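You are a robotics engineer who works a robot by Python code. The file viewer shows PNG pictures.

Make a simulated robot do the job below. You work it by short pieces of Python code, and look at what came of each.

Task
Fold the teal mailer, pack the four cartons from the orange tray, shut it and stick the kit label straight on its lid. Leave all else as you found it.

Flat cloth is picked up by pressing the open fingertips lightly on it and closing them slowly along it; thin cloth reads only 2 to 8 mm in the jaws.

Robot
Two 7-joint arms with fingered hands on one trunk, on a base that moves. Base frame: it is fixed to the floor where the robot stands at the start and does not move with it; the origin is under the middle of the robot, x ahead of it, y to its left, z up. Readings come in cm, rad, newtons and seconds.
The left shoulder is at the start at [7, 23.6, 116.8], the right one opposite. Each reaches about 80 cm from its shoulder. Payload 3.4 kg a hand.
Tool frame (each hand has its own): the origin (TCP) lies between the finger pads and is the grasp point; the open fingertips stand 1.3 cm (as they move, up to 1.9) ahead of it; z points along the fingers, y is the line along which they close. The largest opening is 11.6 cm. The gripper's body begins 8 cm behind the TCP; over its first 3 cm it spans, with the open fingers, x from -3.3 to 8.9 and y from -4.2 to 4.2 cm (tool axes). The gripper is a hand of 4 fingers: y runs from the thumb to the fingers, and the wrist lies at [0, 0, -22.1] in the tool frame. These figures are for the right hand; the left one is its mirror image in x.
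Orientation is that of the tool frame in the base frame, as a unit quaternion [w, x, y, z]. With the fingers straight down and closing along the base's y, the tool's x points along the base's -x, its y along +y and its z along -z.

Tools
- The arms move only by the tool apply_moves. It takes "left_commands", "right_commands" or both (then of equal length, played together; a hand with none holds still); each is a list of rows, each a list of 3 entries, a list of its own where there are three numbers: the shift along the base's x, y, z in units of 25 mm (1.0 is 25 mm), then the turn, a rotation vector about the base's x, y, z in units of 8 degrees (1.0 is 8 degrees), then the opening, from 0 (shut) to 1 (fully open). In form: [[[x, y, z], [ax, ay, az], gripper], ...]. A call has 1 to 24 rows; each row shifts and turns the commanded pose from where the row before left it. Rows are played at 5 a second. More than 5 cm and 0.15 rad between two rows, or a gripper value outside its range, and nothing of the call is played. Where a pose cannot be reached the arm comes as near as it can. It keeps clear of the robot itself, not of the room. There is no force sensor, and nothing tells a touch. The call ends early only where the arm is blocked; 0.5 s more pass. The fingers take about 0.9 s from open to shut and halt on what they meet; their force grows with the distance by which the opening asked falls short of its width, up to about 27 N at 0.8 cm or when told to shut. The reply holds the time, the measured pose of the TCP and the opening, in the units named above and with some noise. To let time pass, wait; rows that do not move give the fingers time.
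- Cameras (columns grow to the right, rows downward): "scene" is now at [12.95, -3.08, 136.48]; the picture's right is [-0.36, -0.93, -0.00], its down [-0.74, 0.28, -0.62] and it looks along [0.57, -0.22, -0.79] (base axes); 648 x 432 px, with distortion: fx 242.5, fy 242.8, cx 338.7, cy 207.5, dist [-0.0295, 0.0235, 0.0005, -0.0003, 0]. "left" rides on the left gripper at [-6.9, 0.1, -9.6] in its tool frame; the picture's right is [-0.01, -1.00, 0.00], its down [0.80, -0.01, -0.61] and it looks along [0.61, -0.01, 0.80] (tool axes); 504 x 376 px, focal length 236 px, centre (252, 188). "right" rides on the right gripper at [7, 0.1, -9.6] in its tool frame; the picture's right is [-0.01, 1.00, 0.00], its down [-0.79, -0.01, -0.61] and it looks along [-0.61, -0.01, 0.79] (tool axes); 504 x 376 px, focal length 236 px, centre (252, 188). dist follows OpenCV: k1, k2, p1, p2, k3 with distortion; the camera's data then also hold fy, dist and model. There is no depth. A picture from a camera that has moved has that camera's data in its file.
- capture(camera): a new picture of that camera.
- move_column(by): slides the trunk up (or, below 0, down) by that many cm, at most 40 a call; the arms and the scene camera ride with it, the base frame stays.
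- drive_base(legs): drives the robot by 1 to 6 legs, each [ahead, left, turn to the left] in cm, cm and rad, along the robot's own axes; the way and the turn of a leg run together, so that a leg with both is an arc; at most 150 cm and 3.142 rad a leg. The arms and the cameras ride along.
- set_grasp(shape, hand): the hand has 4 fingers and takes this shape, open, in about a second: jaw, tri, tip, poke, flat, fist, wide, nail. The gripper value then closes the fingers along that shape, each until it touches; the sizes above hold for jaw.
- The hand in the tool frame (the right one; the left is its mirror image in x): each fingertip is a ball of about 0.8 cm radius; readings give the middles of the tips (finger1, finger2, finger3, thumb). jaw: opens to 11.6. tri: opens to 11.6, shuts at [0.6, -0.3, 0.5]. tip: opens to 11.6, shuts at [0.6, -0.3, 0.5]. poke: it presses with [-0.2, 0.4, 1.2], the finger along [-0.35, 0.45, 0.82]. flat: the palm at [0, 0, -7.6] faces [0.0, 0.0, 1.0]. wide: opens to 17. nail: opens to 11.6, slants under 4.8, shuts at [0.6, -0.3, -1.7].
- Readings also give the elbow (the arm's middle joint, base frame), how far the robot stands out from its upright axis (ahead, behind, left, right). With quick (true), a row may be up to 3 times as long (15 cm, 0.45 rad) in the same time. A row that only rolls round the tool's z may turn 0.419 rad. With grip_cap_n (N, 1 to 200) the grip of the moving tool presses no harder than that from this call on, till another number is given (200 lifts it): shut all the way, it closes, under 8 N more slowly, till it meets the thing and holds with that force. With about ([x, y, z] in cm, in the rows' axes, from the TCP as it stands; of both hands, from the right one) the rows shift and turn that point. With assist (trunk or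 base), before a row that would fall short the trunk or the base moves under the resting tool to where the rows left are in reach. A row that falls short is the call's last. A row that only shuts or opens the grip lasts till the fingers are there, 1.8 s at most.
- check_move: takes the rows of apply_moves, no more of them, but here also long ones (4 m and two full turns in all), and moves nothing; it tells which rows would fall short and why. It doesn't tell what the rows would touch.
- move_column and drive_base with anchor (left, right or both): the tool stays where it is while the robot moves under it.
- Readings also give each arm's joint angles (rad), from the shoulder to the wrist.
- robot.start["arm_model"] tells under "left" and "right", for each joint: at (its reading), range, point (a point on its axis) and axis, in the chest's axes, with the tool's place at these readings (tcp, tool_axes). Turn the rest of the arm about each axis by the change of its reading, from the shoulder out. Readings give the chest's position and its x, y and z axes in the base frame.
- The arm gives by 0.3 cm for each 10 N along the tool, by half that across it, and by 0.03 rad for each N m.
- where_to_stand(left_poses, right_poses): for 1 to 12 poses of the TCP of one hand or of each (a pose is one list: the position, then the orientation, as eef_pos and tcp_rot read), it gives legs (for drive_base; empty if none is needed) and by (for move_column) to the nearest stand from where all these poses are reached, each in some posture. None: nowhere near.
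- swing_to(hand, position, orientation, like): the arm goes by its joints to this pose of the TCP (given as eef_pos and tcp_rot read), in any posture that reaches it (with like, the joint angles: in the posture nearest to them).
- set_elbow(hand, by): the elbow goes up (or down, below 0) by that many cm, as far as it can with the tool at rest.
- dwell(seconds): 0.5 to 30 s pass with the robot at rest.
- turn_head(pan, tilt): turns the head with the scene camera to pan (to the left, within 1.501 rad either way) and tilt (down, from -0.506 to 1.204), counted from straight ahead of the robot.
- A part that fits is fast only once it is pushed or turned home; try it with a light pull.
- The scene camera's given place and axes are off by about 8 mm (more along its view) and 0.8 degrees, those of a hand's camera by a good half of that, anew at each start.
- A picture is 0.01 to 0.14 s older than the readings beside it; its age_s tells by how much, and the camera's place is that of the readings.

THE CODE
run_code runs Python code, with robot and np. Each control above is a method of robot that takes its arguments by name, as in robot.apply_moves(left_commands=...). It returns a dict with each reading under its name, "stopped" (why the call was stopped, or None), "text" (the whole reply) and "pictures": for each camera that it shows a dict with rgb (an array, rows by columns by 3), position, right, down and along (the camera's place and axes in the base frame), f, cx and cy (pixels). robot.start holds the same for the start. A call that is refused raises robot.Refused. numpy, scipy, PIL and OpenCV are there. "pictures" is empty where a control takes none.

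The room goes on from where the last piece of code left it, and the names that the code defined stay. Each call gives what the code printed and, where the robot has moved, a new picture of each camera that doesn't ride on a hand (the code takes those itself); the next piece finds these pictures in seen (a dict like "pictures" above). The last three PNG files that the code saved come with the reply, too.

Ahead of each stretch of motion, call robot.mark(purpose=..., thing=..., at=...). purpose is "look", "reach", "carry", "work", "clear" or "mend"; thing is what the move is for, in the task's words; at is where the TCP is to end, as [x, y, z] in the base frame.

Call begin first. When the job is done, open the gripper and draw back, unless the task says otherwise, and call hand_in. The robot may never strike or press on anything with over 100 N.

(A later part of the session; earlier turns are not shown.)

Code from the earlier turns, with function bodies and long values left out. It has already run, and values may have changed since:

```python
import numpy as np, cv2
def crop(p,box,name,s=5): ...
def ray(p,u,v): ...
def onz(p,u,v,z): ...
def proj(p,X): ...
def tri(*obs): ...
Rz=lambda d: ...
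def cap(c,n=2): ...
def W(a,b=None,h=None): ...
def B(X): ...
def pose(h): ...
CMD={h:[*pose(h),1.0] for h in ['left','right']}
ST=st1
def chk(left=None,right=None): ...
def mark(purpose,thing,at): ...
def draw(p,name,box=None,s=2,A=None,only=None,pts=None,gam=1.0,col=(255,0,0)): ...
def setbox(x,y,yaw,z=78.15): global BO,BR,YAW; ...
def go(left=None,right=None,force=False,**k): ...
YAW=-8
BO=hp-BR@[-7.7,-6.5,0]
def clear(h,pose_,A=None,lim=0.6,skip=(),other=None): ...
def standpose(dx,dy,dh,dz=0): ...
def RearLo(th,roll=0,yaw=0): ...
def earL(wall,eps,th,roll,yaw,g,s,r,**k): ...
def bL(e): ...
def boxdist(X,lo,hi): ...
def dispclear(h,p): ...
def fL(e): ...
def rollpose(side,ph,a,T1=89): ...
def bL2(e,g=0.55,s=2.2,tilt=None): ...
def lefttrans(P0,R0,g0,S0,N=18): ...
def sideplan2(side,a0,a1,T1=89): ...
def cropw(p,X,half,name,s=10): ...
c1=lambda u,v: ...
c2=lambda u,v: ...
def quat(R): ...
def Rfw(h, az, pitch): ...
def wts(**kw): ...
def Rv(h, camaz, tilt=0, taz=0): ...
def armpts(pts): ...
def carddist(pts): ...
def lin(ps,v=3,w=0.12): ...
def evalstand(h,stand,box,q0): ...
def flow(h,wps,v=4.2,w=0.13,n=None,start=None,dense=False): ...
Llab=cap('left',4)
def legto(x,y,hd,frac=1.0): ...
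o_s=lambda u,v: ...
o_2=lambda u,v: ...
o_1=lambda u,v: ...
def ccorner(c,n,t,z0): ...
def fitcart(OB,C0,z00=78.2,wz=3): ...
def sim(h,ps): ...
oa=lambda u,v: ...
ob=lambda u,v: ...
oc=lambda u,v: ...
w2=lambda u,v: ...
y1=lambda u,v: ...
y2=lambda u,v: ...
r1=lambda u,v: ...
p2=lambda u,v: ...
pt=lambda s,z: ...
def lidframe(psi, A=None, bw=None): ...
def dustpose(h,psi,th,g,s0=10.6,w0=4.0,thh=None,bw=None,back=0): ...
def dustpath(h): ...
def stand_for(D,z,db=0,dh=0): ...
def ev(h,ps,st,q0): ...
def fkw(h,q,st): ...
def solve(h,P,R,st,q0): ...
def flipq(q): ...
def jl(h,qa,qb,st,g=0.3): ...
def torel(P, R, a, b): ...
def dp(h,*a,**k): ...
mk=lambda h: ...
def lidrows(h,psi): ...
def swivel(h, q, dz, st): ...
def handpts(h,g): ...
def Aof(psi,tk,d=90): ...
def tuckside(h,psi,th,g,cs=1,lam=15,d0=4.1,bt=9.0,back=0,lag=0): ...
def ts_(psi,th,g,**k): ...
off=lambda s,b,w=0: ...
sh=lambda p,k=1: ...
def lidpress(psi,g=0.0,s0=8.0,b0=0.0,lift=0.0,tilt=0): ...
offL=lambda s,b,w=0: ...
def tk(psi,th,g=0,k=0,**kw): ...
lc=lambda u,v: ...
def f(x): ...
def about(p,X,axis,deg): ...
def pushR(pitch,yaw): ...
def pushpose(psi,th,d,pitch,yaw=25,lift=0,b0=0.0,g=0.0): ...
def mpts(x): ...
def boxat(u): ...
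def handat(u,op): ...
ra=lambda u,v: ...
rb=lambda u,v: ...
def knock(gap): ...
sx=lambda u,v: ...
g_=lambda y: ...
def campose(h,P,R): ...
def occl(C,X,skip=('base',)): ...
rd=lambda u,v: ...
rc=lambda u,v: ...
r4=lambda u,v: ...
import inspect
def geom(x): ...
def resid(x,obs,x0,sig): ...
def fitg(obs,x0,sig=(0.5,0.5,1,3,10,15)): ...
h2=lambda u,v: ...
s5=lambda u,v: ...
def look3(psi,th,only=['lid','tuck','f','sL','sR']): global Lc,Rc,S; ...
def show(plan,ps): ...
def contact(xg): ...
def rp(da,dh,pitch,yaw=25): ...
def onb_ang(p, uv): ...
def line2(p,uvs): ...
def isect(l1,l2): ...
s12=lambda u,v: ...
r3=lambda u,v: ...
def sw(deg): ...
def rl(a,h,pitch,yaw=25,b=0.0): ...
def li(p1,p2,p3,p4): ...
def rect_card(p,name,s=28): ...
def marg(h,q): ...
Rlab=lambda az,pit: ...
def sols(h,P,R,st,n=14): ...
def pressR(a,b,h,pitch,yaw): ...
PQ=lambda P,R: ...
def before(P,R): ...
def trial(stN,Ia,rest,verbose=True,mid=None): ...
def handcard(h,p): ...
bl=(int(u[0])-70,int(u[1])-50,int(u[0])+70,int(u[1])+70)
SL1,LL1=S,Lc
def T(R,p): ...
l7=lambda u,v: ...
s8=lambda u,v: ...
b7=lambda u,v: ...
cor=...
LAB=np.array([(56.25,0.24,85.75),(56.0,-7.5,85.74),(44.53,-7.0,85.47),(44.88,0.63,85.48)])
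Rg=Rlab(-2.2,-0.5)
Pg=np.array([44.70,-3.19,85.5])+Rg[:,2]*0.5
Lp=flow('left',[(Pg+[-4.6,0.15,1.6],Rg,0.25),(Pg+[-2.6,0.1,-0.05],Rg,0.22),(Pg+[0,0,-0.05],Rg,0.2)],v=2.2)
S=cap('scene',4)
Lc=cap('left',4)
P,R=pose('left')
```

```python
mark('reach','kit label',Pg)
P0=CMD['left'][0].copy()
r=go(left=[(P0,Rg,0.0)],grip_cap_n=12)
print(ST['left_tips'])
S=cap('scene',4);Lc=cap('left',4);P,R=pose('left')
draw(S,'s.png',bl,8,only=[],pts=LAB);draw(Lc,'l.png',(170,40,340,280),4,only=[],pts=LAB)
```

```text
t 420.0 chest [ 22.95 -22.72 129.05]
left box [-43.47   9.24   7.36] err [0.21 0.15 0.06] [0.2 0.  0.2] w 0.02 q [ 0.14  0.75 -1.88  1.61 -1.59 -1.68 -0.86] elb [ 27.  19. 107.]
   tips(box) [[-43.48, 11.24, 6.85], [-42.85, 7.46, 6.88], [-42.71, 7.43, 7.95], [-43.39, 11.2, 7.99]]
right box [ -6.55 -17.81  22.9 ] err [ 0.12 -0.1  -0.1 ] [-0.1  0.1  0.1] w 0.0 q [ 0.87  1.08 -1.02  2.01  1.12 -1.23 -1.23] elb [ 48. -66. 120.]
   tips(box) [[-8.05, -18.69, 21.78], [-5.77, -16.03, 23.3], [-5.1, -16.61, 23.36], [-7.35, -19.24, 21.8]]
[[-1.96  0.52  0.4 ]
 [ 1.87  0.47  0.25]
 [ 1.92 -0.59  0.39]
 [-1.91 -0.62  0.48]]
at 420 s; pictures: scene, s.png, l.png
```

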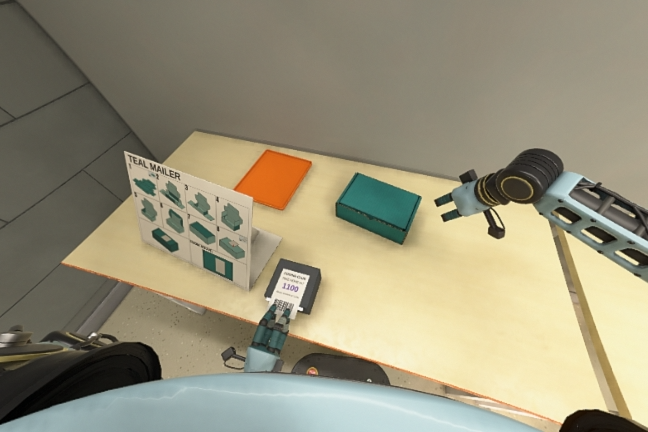

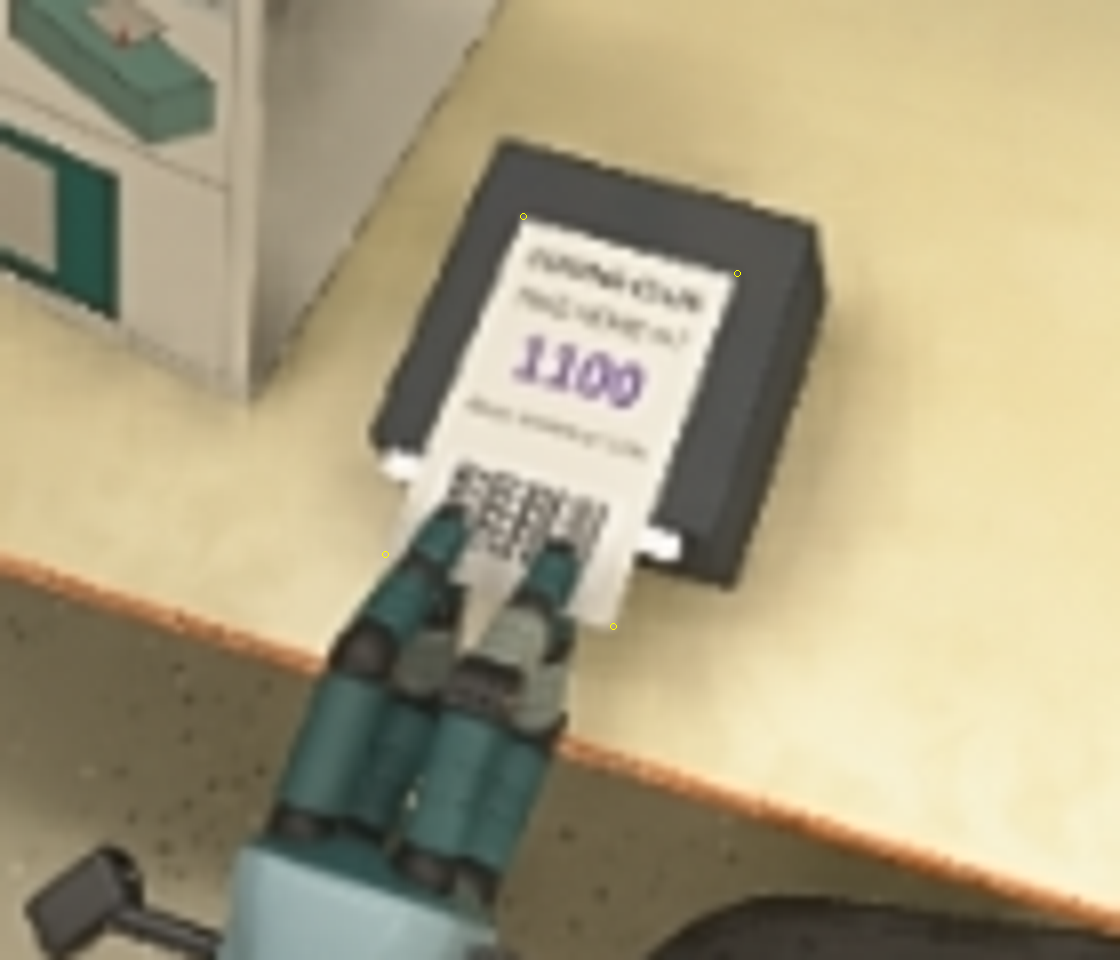

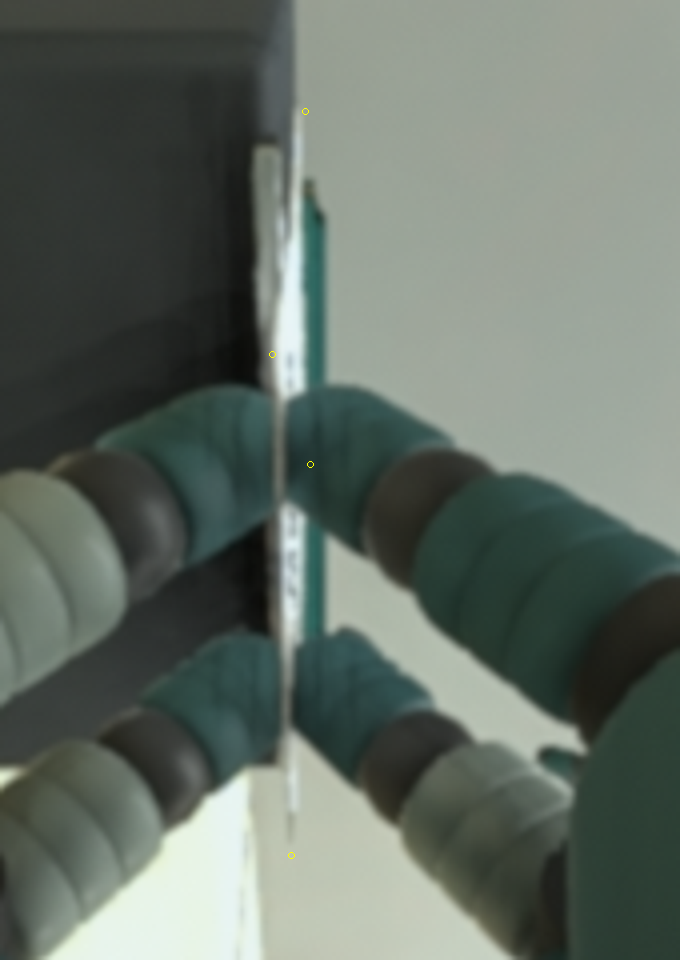

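```python
P,R=pose('left');LT=(LAB-P)@R;print(LT.round(2))
g0=(CMD['left'][0].copy(),Rg,0.0);ax=Rz(-2.2)@[0,1,0];far=LAB[:2].mean(0)
def peel(deg,back,up): 
    p=about(g0,far,ax,deg);return (p[0]-Rg[:,2]*back+[0,0,up],p[1],0.0)
Lp=[peel(0.7,0.1,0.05),peel(2,0.4,0.2),peel(4,0.9,0.5),peel(6,1.4,1.0),peel(7.5,1.7,1.5),peel(8,1.8,1.8)]
print([p[0].round(1) for p in Lp],Lp[-1][1][:,2])
mark('carry','kit label',Lp[-1][0])
r=go(left=Lp)
print(ST['left_tips'])
S=cap('scene',4);Lc=cap('left',4);P,R=pose('left');Lw_=P+LT@R.T
draw(S,'s.png',bl,8,only=[],pts=Lw_);draw(Lc,'l.png',s=2,only=[],pts=Lw_)
```

```text
[[-3.69 -0.14 10.72]
 [ 4.06 -0.16 10.75]
 [ 3.97  0.02 -0.73]
 [-3.67  0.04 -0.66]]
[array([45.1, -3.2, 85.6]), array([44.8, -3.2, 86. ]), array([44.3, -3.2, 86.7]), array([43.8, -3.2, 87.6]), array([43.6, -3.1, 88.4]), array([43.5, -3.1, 88.8])] [ 0.99071408 -0.0380594  -0.13052619]
t 421.7 chest [ 22.95 -22.68 129.04]
left box [-45.25   8.65  10.62] err [ 0.07 -0.07  0.01] [-0.   0.2  0.1] w 0.02 q [ 0.13  0.9  -1.91  1.91 -1.54 -1.62 -1.  ] elb [ 26.  21. 110.]
   tips(box) [[-45.25, 10.54, 9.91], [-44.69, 6.86, 10.12], [-44.4, 6.87, 11.15], [-45.21, 10.6, 11.09]]
right box [ -6.56 -17.79  22.91] err [ 0.12 -0.07 -0.1 ] [-0.1  0.1  0.1] w 0.0 q [ 0.87  1.08 -1.01  2.01  1.12 -1.23 -1.23] elb [ 48. -66. 120.]
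   tips(box) [[-8.06, -18.66, 21.79], [-5.77, -16.0, 23.3], [-5.11, -16.58, 23.36], [-7.36, -19.21, 21.81]]
[[-1.85  0.65  0.47]
 [ 1.87  0.47  0.25]
 [ 1.92 -0.59  0.39]
 [-1.9  -0.52  0.37]]
at 422 s; pictures: scene, s.png, l.png
```

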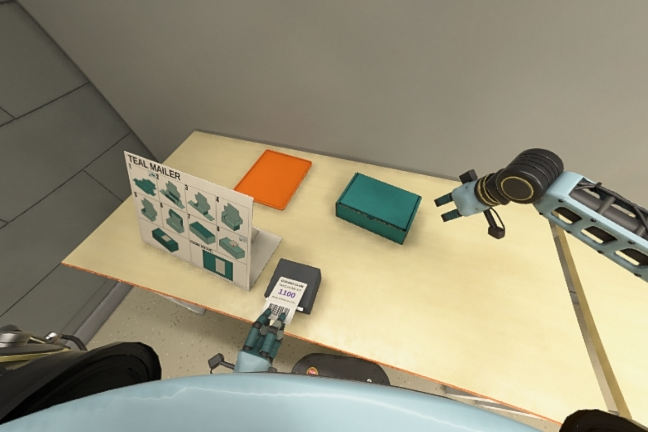

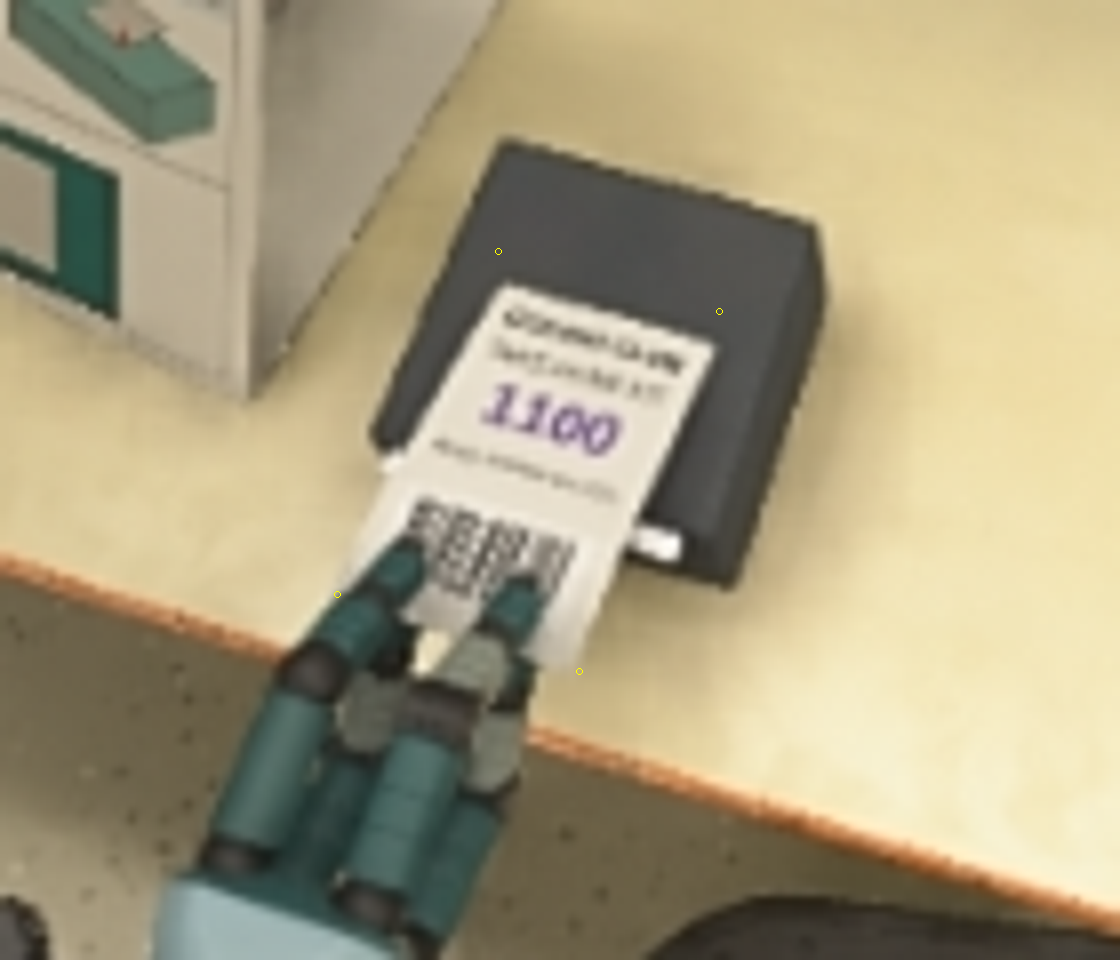

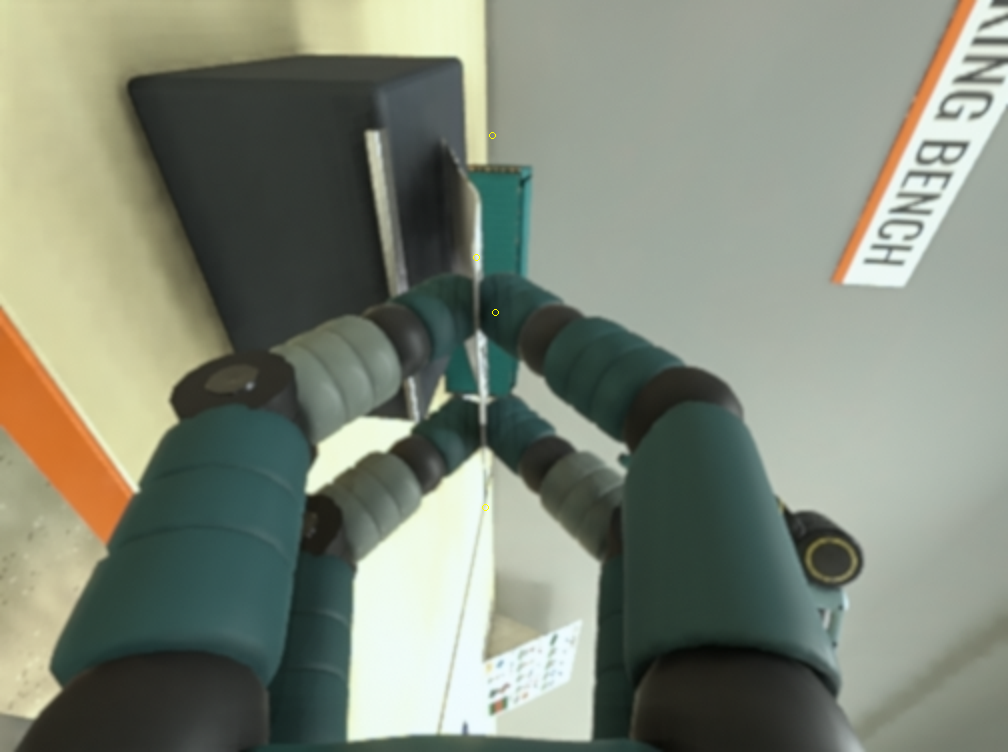

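```python
hoverL=(W(-7.0,-2.1,18.5),Rlab(YAW,8),0.0)
wp=[(np.array([44.,-3.8,95]),Rlab(-3,5),0.0),(np.array([50.,-9,98.5]),Rlab(-6,4),0.0),(np.array([64.,-18,98.5]),Rlab(-11,6),0.0),hoverL]
Lp=flow('left',wp,v=3.3,w=0.1)
Q,E_,C,EL=ev('left',Lp,standpose(0,0,0),ST['left_q']);print(len(Lp),C.min().round(1),min(handcard('left',p) for p in Lp).round(1),E_.max().round(2),Q[-1].round(2))
print([clear('left',p,Aof(90,90),lim=4,other=tuple(CMD['right']))[:1] for p in Lp[-4:]])
t=chk(left=Lp)
if 'every row' in t and C.min()>9:
    mark('carry','kit label',hoverL[0])
    r=go(left=Lp)
    S=cap('scene',4);Lc=cap('left',4);Rc=cap('right',4);P,R=pose('left');Lw_=P+LT@R.T
    u=proj(S,W(np.array([[0,0,10.]])))[0];bx=(int(u[0])-80,int(u[1])-60,int(u[0])+80,int(u[1])+60)
    draw(S,'s.png',bx,7,A=Aof(90,90),only=['lid'],pts=Lw_);draw(Lc,'l.png',s=2,A=Aof(90,90),only=['lid'],pts=Lw_);draw(Rc,'r.png',s=2,A=Aof(90,90),only=['lid'],pts=Lw_)
```

```text
16 15.7 14.8 0.0 [ 0.69  0.28 -1.49  1.5  -0.83 -0.91 -1.41]
[[], [], [], []]
check: every row is in reach
left fingertips at the last pose, as now bent (base frame): [[78.9, -21.1, 95.9], [77.9, -24.7, 96.0], [78.2, -24.8, 97.1], [79.1, -21.1, 97.0]]
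t 425.5 chest [ 23.13 -22.88 128.93]
left box [-6.88 -2.07 18.46] err [ 0.13  0.   -0.04] [-0.   0.1 -0.1] w 0.02 q [ 0.68  0.28 -1.49  1.51 -0.84 -0.92 -1.41] elb [ 44.   8. 108.]
   tips(box) [[-6.5, -0.22, 17.75], [-6.7, -3.94, 17.96], [-6.41, -3.99, 18.99], [-6.29, -0.16, 18.93]]
right box [ -6.57 -17.84  22.91] err [ 0.1  -0.13 -0.09] [-0.   0.1  0.1] w 0.0 q [ 0.87  1.08 -1.01  2.02  1.12 -1.23 -1.22] elb [ 48. -67. 121.]
   tips(box) [[-8.06, -18.72, 21.79], [-5.78, -16.06, 23.31], [-5.12, -16.64, 23.37], [-7.36, -19.27, 21.82]]
at 425 s; pictures: scene, s.png, l.png, r.png
```

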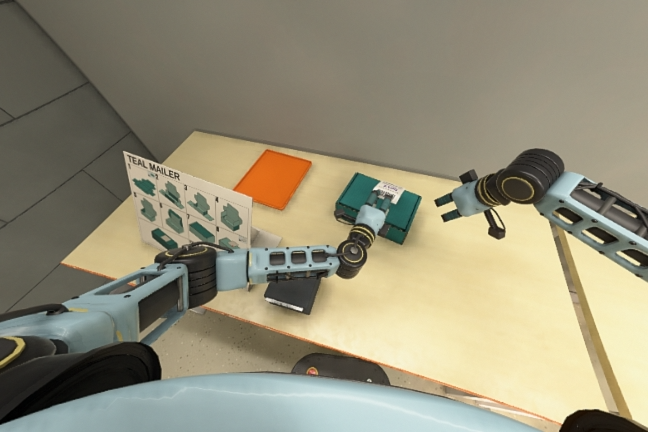

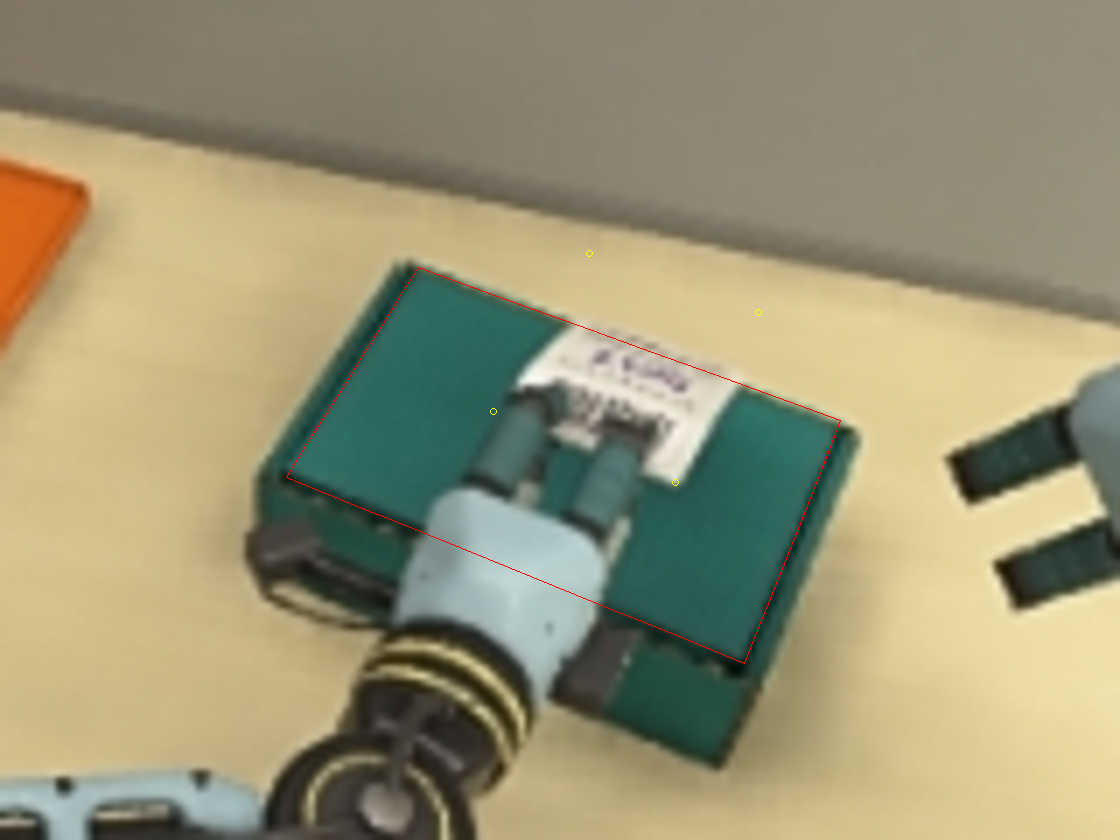

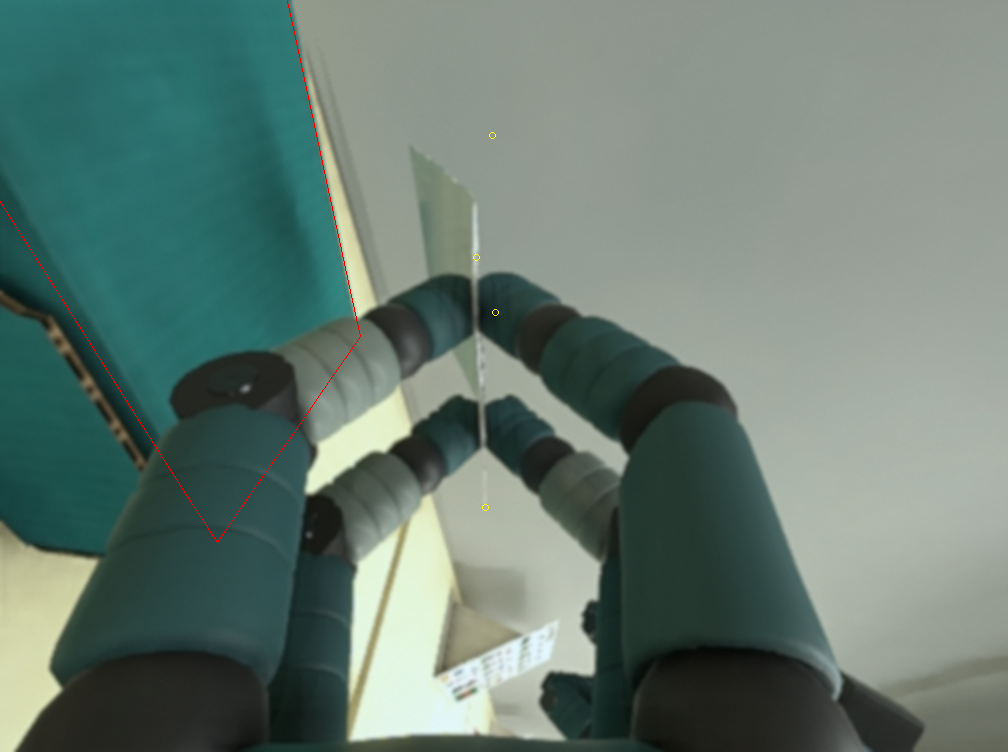

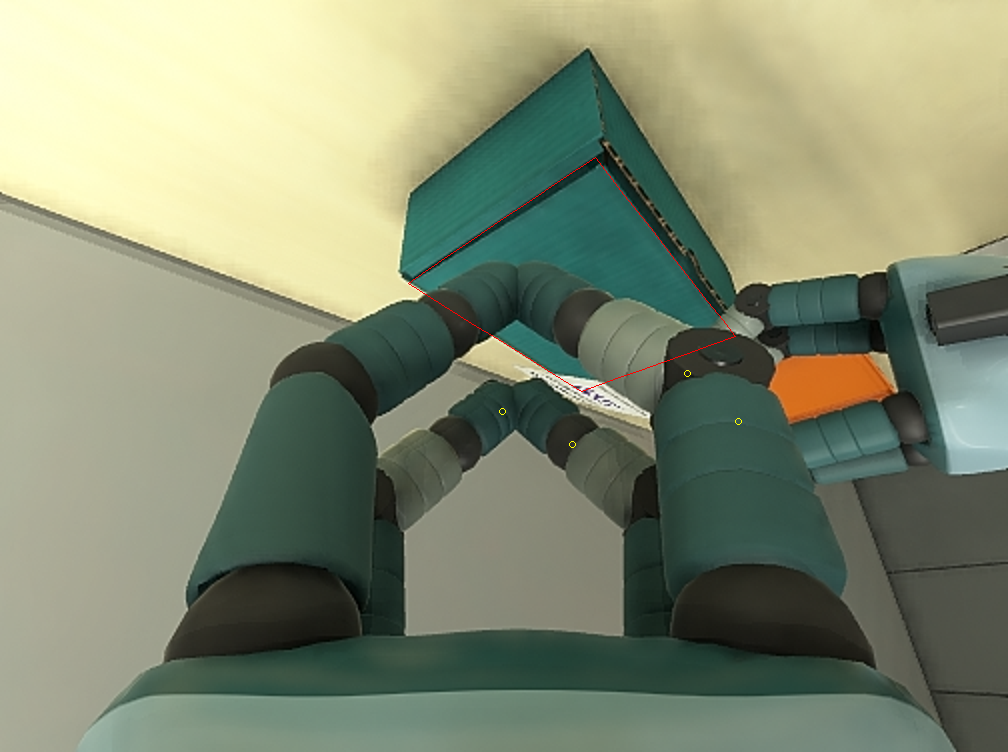

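```python
from scipy.ndimage import map_coordinates,gaussian_filter
def edgefit(p,X0,X1,z=None,chan=None,span=4,n=30,sign=0,off=0):
    # sub-pixel edge points near the projected segment X0-X1, back-projected on height z -> box coords
    I=p['rgb'].astype(float);I=I[...,0] if chan is None else chan(I)
    X=np.linspace(X0,X1,n);U=proj(p,X);d=U[-1]-U[0];d/=np.linalg.norm(d);nn=np.array([-d[1],d[0]]);out=[]
    s=np.arange(-span,span+.01,0.1)+off
    for u in U:
        v=np.mean([map_coordinates(I,[u[1]+s*nn[1]+k*d[1],u[0]+s*nn[0]+k*d[0]],order=3) for k in (-0.7,0,0.7)],0);g=np.gradient(v)
        g=np.abs(g) if sign==0 else g*sign;k=np.argmax(g);w=np.clip(g-0.5*g[k],0,None)*(np.abs(s-s[k])<2);c=(w*s).sum()/w.sum()
        out.append(B(onz(p,*(u+c*nn),X0[2] if z is None else z)))
    return np.array(out)
def lfit(Pts,ax):
    # ax=0: edge runs along a (returns b at a=0 and angle); ax=1: edge runs along b
    x,y=Pts[:,ax],Pts[:,1-ax];m=np.ones(len(x),bool)
    for i in range(4):
        c=np.polyfit(x[m],y[m],1);r=y-np.polyval(c,x);m=np.abs(r)<max(2.0*r[m].std(),0.02)
    ang=np.degrees(np.arctan(c[0]))*(1 if ax==0 else -1);return round(c[1],2),round(ang,2),round(r[m].std(),3),int(m.sum())
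hT=8.25
print('scene back',lfit(edgefit(SL1,W(8.2,-10,hT),W(8.2,10,hT)),1))
print('scene front bottom',lfit(edgefit(SL1,W(-7.85,-11,-0.2),W(-7.85,11,-0.2)),1))
print('scene left',lfit(edgefit(SL1,W(-7,12.3,8.1),W(7,12.3,8.1)),0))
print('scene right',lfit(edgefit(SL1,W(-7,-12.3,8.1),W(7,-12.3,8.1)),0))
print('left cam back',lfit(edgefit(Lc,W(8.2,-8,hT),W(8.2,8,hT),span=7),1))
print('right cam right bottom',lfit(edgefit(Rc,W(-7,-12.3,-0.2),W(7,-12.3,-0.2),span=6),0))
print('right cam front bottom',lfit(edgefit(Rc,W(-7.85,-11.5,-0.2),W(-7.85,6,-0.2),span=6),1))
crop(Lc,(195,60,260,215),'l.png',7);crop(Rc,(245,170,340,225),'r.png',12);crop(S,(bx[0]+60,bx[1]+35,bx[0]+120,bx[1]+80),'s.png',18)
```

```text
scene back (np.float64(7.57), np.float64(-0.64), np.float64(0.035), 29)
scene front bottom (np.float64(-7.72), np.float64(-0.72), np.float64(0.032), 30)
scene left (np.float64(12.16), np.float64(-0.81), np.float64(0.016), 27)
scene right (np.float64(-12.21), np.float64(-0.45), np.float64(0.022), 28)
code290:9: RuntimeWarning: invalid value encountered in scalar divide
  g=np.abs(g) if sign==0 else g*sign;k=np.argmax(g);w=np.clip(g-0.5*g[k],0,None)*(np.abs(s-s[k])<2);c=(w*s).sum()/w.sum()
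Traceback (most recent call last):
  File "code290", line 23, in <module>
    print('left cam back',lfit(edgefit(Lc,W(8.2,-8,hT),W(8.2,8,hT),span=7),1))
                          ~~~~^^^^^^^^^^^^^^^^^^^^^^^^^^^^^^^^^^^^^^^^^^^^^^^
  File "code290", line 16, in lfit
    c=np.polyfit(x[m],y[m],1);r=y-np.polyval(c,x);m=np.abs(r)<max(2.0*r[m].std(),0.02)
numpy.linalg.LinAlgError: SVD did not converge in Linear Least Squares
at 425 s; pictures: none, as the robot has not moved
```

```python
for nm,args,ax_ in [('left cam back',(Lc,W(8.2,-8,hT),W(8.2,4,hT)),1),('right cam right bottom',(Rc,W(-7,-12.3,-0.2),W(7,-12.3,-0.2)),0),('right cam front bottom',(Rc,W(-7.85,-11.5,-0.2),W(-7.85,6,-0.2)),1)]:
    try: print(nm,lfit(edgefit(*args,span=7),ax_))
    except Exception as e: print(nm,e)
crop(Lc,(195,60,260,215),'l.png',7);crop(Rc,(245,170,340,225),'r.png',12);crop(S,(bx[0]+60,bx[1]+35,bx[0]+120,bx[1]+80),'s.png',18)
```

```text
left cam back (np.float64(7.11), np.float64(-1.38), np.float64(0.013), 28)
right cam right bottom (np.float64(-12.03), np.float64(-0.59), np.float64(0.006), 30)
right cam front bottom (np.float64(-7.79), np.float64(-0.52), np.float64(0.007), 30)
at 425 s; pictures: l.png, r.png, s.png
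```

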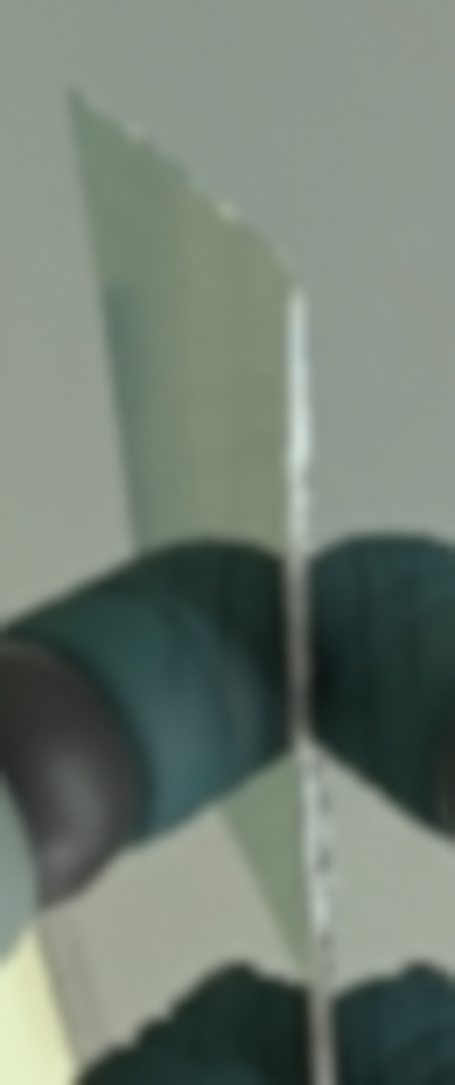

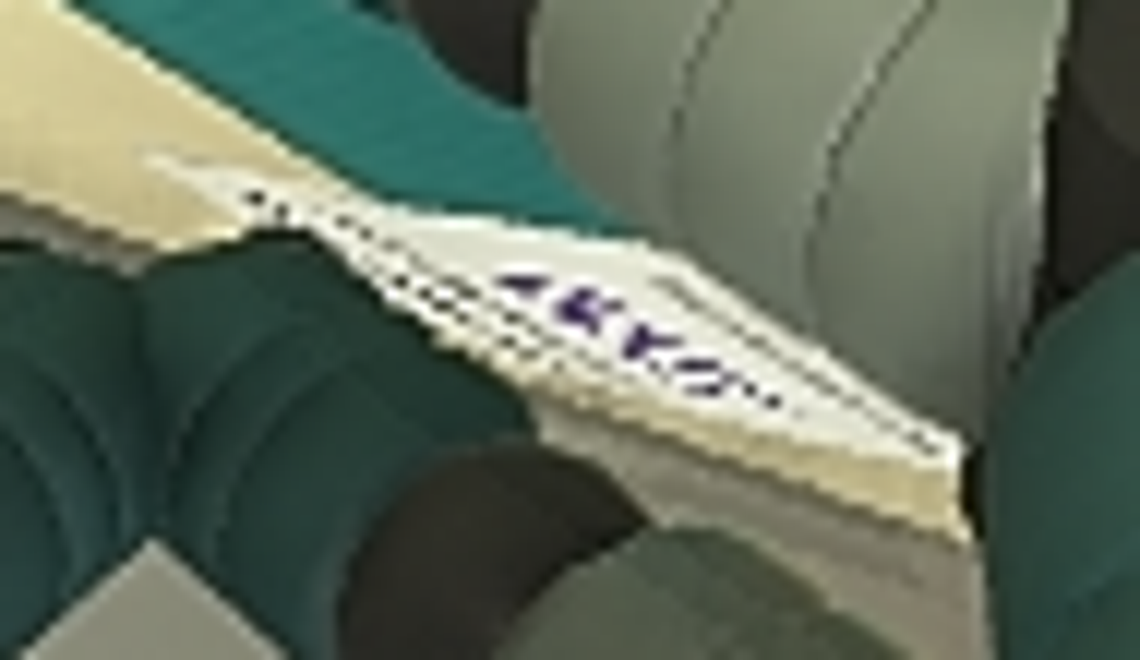

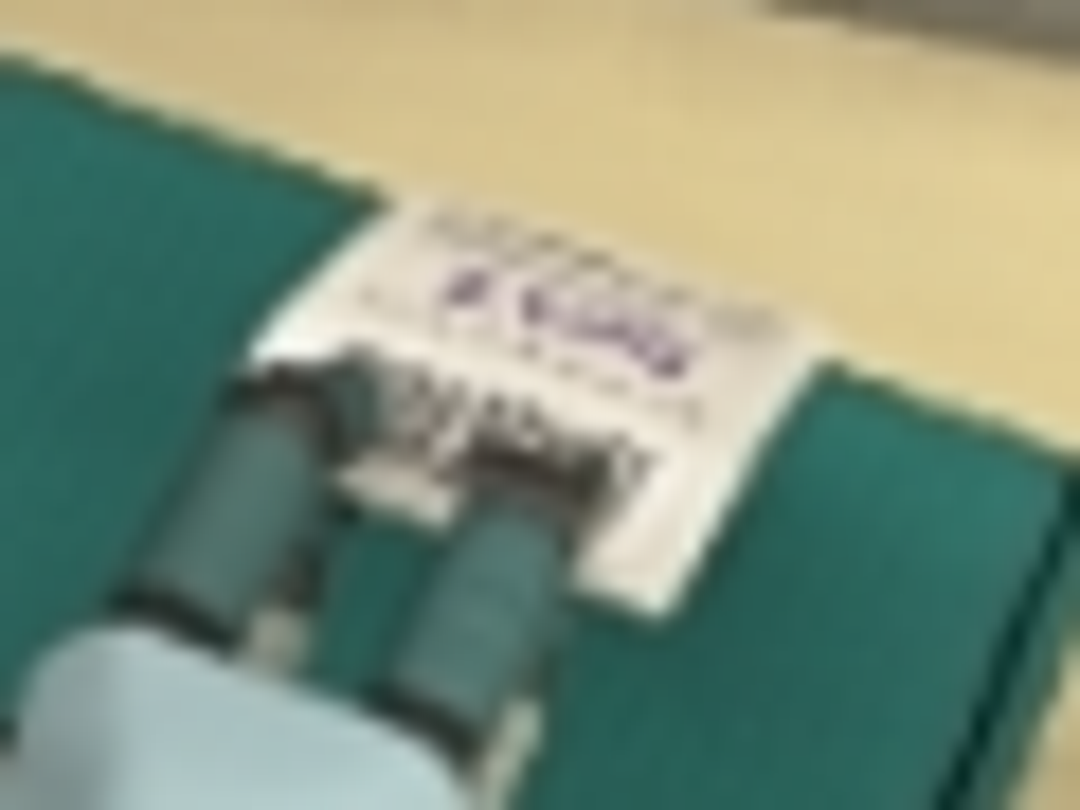

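```python
c=W([0.05,0.05,0]);setbox(c[0],c[1],YAW-0.6);print(BO,YAW)
P,R=pose('left')
s18=lambda u,v:np.array([u,v])/18-.5+[bx[0]+60,bx[1]+35]
FLx,e1=tri((Lc,*(np.array([68,85])/7-.5+[195,60])),(S,*s18(420,180)))
FRx,e2=tri((Rc,*(np.array([135,152])/12-.5+[245,170])),(S,*s18(838,328)))
print(B(FLx).round(2),e1,((FLx-P)@R).round(2));print(B(FRx).round(2),e2,((FRx-P)@R).round(2))
# far-left corner on the plane x=-3.69 of the tool
r_=ray(Lc,*(np.array([68,85])/7-.5+[195,60]))@R;o=(Lc['position']-P)@R;print(o+r_*(-3.69-o[0])/r_[0])
for uv in [(135,135),(225,205),(300,280)]:
    r_=ray(Lc,*(np.array(uv)/7-.5+[195,60]))@R;print((o+r_*(-3.68-o[0])/r_[0]).round(2))
print('NR',B(onz(S,*s18(665,622),(P+LT[2]@R.T)[2])).round(2),B(P+LT[2]@R.T).round(2))
print('lid back edge heights');
for h_ in (7.8,8.0,8.25): print(h_,lfit(edgefit(Lc,W(8.0,-8,h_),W(8.0,4,h_),span=7),1),lfit(edgefit(SL1,W(8.0,-10,h_),W(8.0,10,h_)),1))
```

```text
[ 85.49577704 -22.33176064  78.15      ] -14.352090152077091
[ 3.2   1.22 13.86] [array([-0.5,  1. ]), array([-0.2, -0.2])] [-3.32  3.13 10.68]
[ 2.66 -6.53 14.44] [array([-0.3,  0.4]), array([-0.1,  0.2])] [ 4.42  2.64 10.  ]
[-3.69        2.82582283  9.20225973]
[-3.68  1.9   7.15]
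[-3.68  0.89  4.81]
[-3.68  0.2   2.86]
NR [-7.74 -6.35 18.55] [-7.6  -6.17 18.55]
lid back edge heights
7.8 (np.float64(7.94), np.float64(-0.79), np.float64(0.015), 30) (np.float64(7.93), np.float64(-0.08), np.float64(0.037), 30)
8.0 (np.float64(7.55), np.float64(-0.78), np.float64(0.014), 28) (np.float64(7.75), np.float64(-0.09), np.float64(0.037), 30)
8.25 (np.float64(7.06), np.float64(-0.75), np.float64(0.013), 27) (np.float64(7.53), np.float64(-0.09), np.float64(0.037), 30)
at 425 s; pictures: none, as the robot has not moved
```

```python
Lnear=(W(-3.46,-1.75,13.95),Rlab(YAW+0.4,12),0.0)
Lp=flow('left',[Lnear],v=1.0,n=8)
Rh=pressR(4.3,-3.0,15.5,62,58)
Rp=flow('right',[(W(0,-11,21),pushR(64,54),0.0),Rh],v=2.6,n=8)
print([clear('right',r_,Aof(90,90),lim=3,other=l)[:1] for l,r_ in zip(Lp,Rp)])
Rpress=pressR(4.3,-2.1,8.9,62,58)
t=chk(left=Lp,right=Rp+flow('right',[Rpress],start=Rh))
Lfin=(W(-4.45,-1.75,10.9),Rlab(YAW+0.4,24),0.0)
print(clear('left',Lfin,Aof(89,90),lim=2,other=Rpress)[:6])
print(ev('right',[Rh,Rpress],standpose(0,0,0),ST['right_q'])[0].round(2))
```

```text
[[], [], [], [], [(4.23, 'finc+', 'other')], [(3.24, 'finc+', 'other')], [(2.86, 'finc+', 'other')], [(2.98, 'finc+', 'other')]]
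check: every row is in reach
left fingertips at the last pose, as now bent (base frame): [[82.4, -21.5, 91.3], [81.5, -25.1, 91.4], [81.8, -25.2, 92.5], [82.8, -21.6, 92.4]]
right fingertips at the last pose, as now bent (base frame): [[88.8, -25.2, 87.0], [91.2, -22.9, 88.7], [91.8, -23.6, 88.8], [89.4, -25.9, 87.1]]
[(0.17, 'fino+', 'tuck'), (0.18, 'finc+', 'tuck'), (0.23, 'fino+', 'lid'), (0.24, 'finc+', 'lid'), (0.38, 'fino+', 'f'), (0.66, 'finc+', 'f')]
[[ 1.07  0.35 -1.12  0.99  1.09 -1.03 -1.67]
 [ 1.02  0.21 -1.13  0.72  1.11 -0.88 -1.81]]
at 425 s; pictures: scene
```

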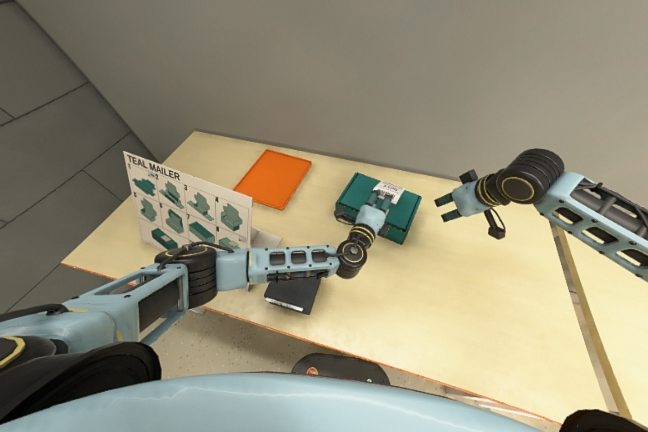

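```python
Rh=pressR(4.5,-8,15.5,62,58)
Rp=flow('right',[Rh],v=2.4,n=8)
mark('carry','kit label',Lnear[0])
r=go(left=Lp,right=Rp)
S=cap('scene',6);Lc=cap('left',4);Rc=cap('right',4)
TG=W(np.array([(5.87,1.75,8.1),(5.87,-5.95,8.1),(-5.57,-5.95,8.3),(-5.57,1.75,8.3)]))
draw(S,'s.png',bx,7,A=Aof(89,90),only=['lid'],pts=TG);draw(Lc,'l.png',s=2,A=Aof(89,90),only=['lid'],pts=TG);draw(Rc,'r.png',s=2,A=Aof(89,90),only=['lid'],pts=TG)
```

```text
t 427.6 chest [ 23.21 -22.66 128.93]
left box [-3.39 -1.72 13.88] err [ 0.08  0.01 -0.07] [-0.1 -0.3  0.2] w 0.02 q [ 0.72  0.16 -1.52  1.22 -0.83 -0.8  -1.3 ] elb [ 45.   5. 108.]
   tips(box) [[-3.08, 0.13, 13.15], [-3.11, -3.62, 13.34], [-2.87, -3.64, 14.38], [-2.79, 0.19, 14.32]]
right box [ 5.45 -6.94 16.67] err [ 0.11 -0.23 -0.09] [ 0.1 -0.1  0.1] w 0.0 q [ 1.    0.52 -1.08  1.17  1.11 -1.06 -1.7 ] elb [ 56. -54. 117.]
   tips(box) [[4.14, -7.94, 15.43], [5.96, -5.08, 17.2], [6.69, -5.57, 17.26], [4.91, -8.39, 15.46]]
at 428 s; pictures: scene, s.png, l.png, r.png
```

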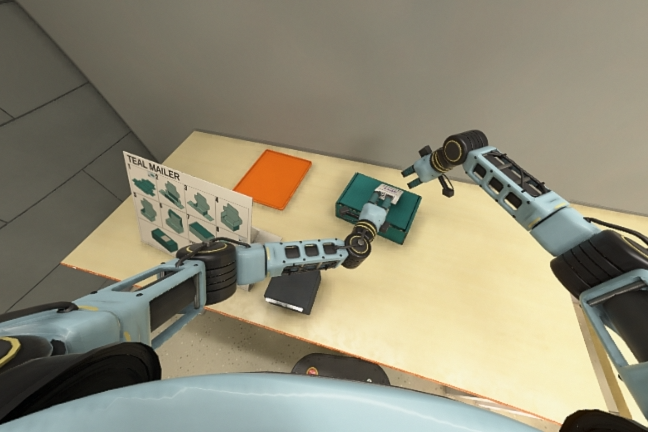

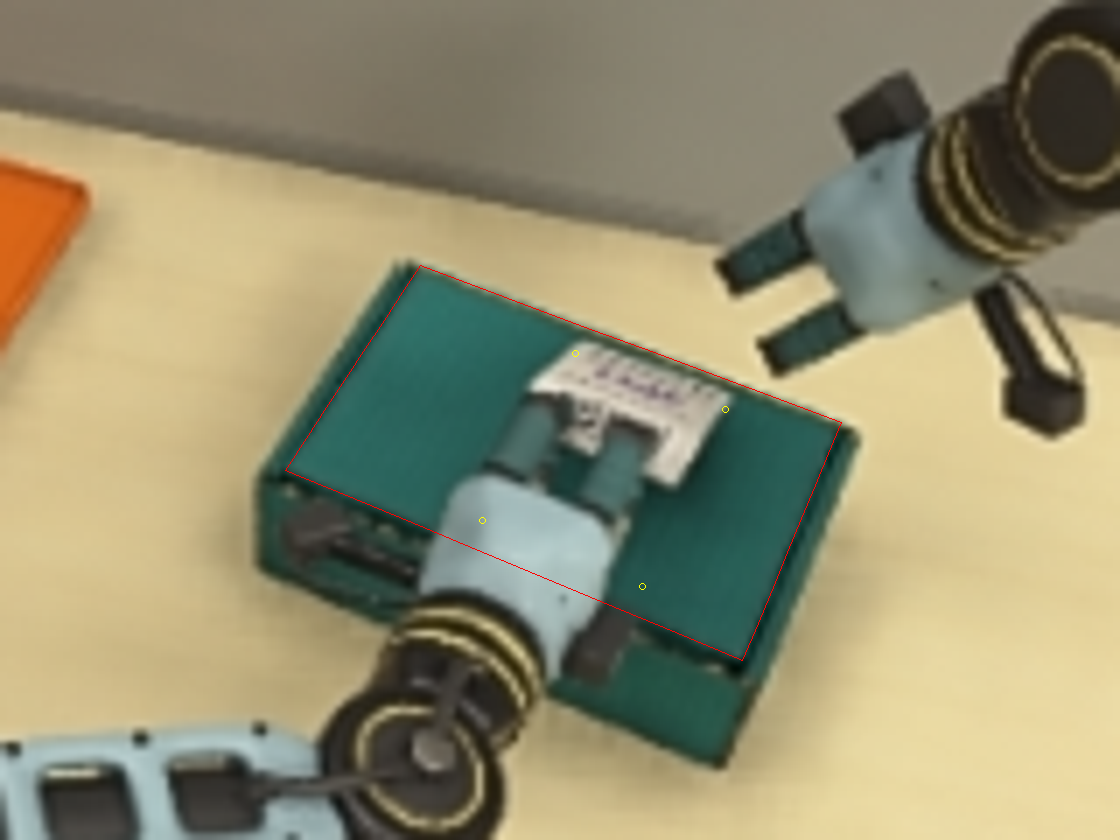

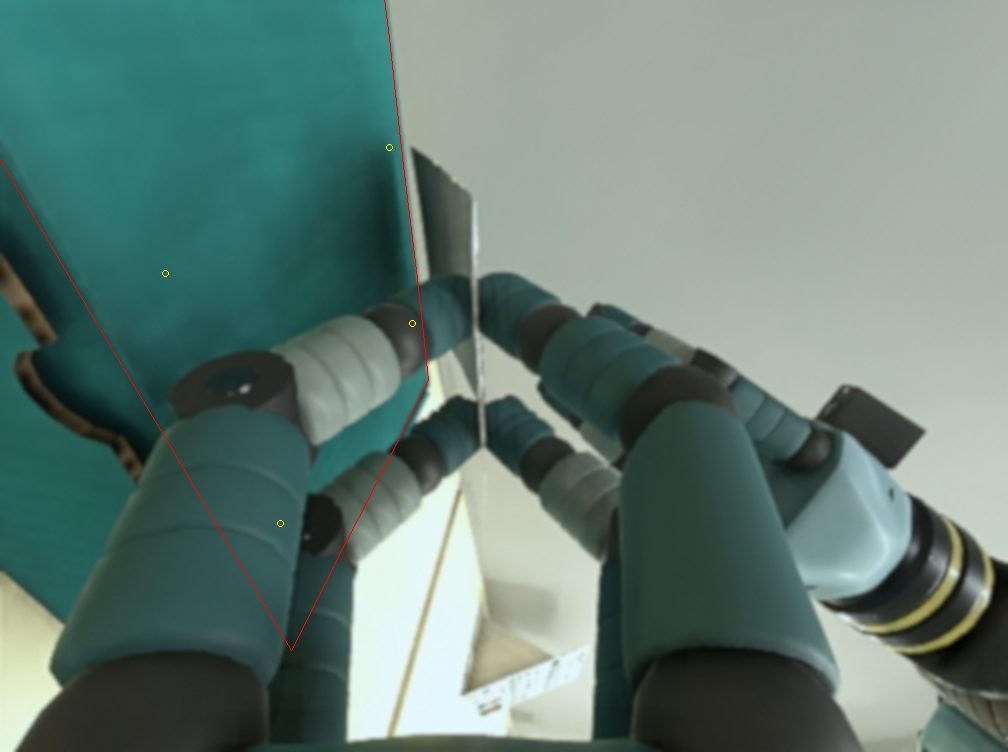

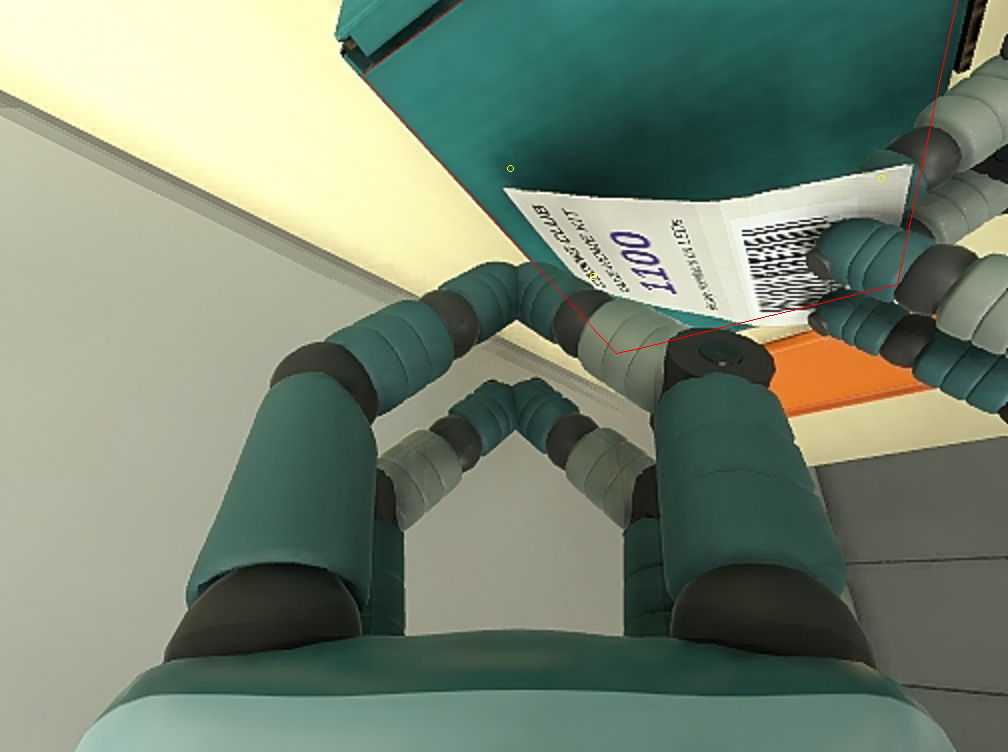

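```python
crop(Rc,(240,70,470,175),'r.png',6);crop(S,(bx[0]+60,bx[1]+35,bx[0]+120,bx[1]+80),'s.png',18);crop(Lc,(195,60,260,215),'l.png',7)
```

```text
at 428 s; pictures: r.png, s.png, l.png
```

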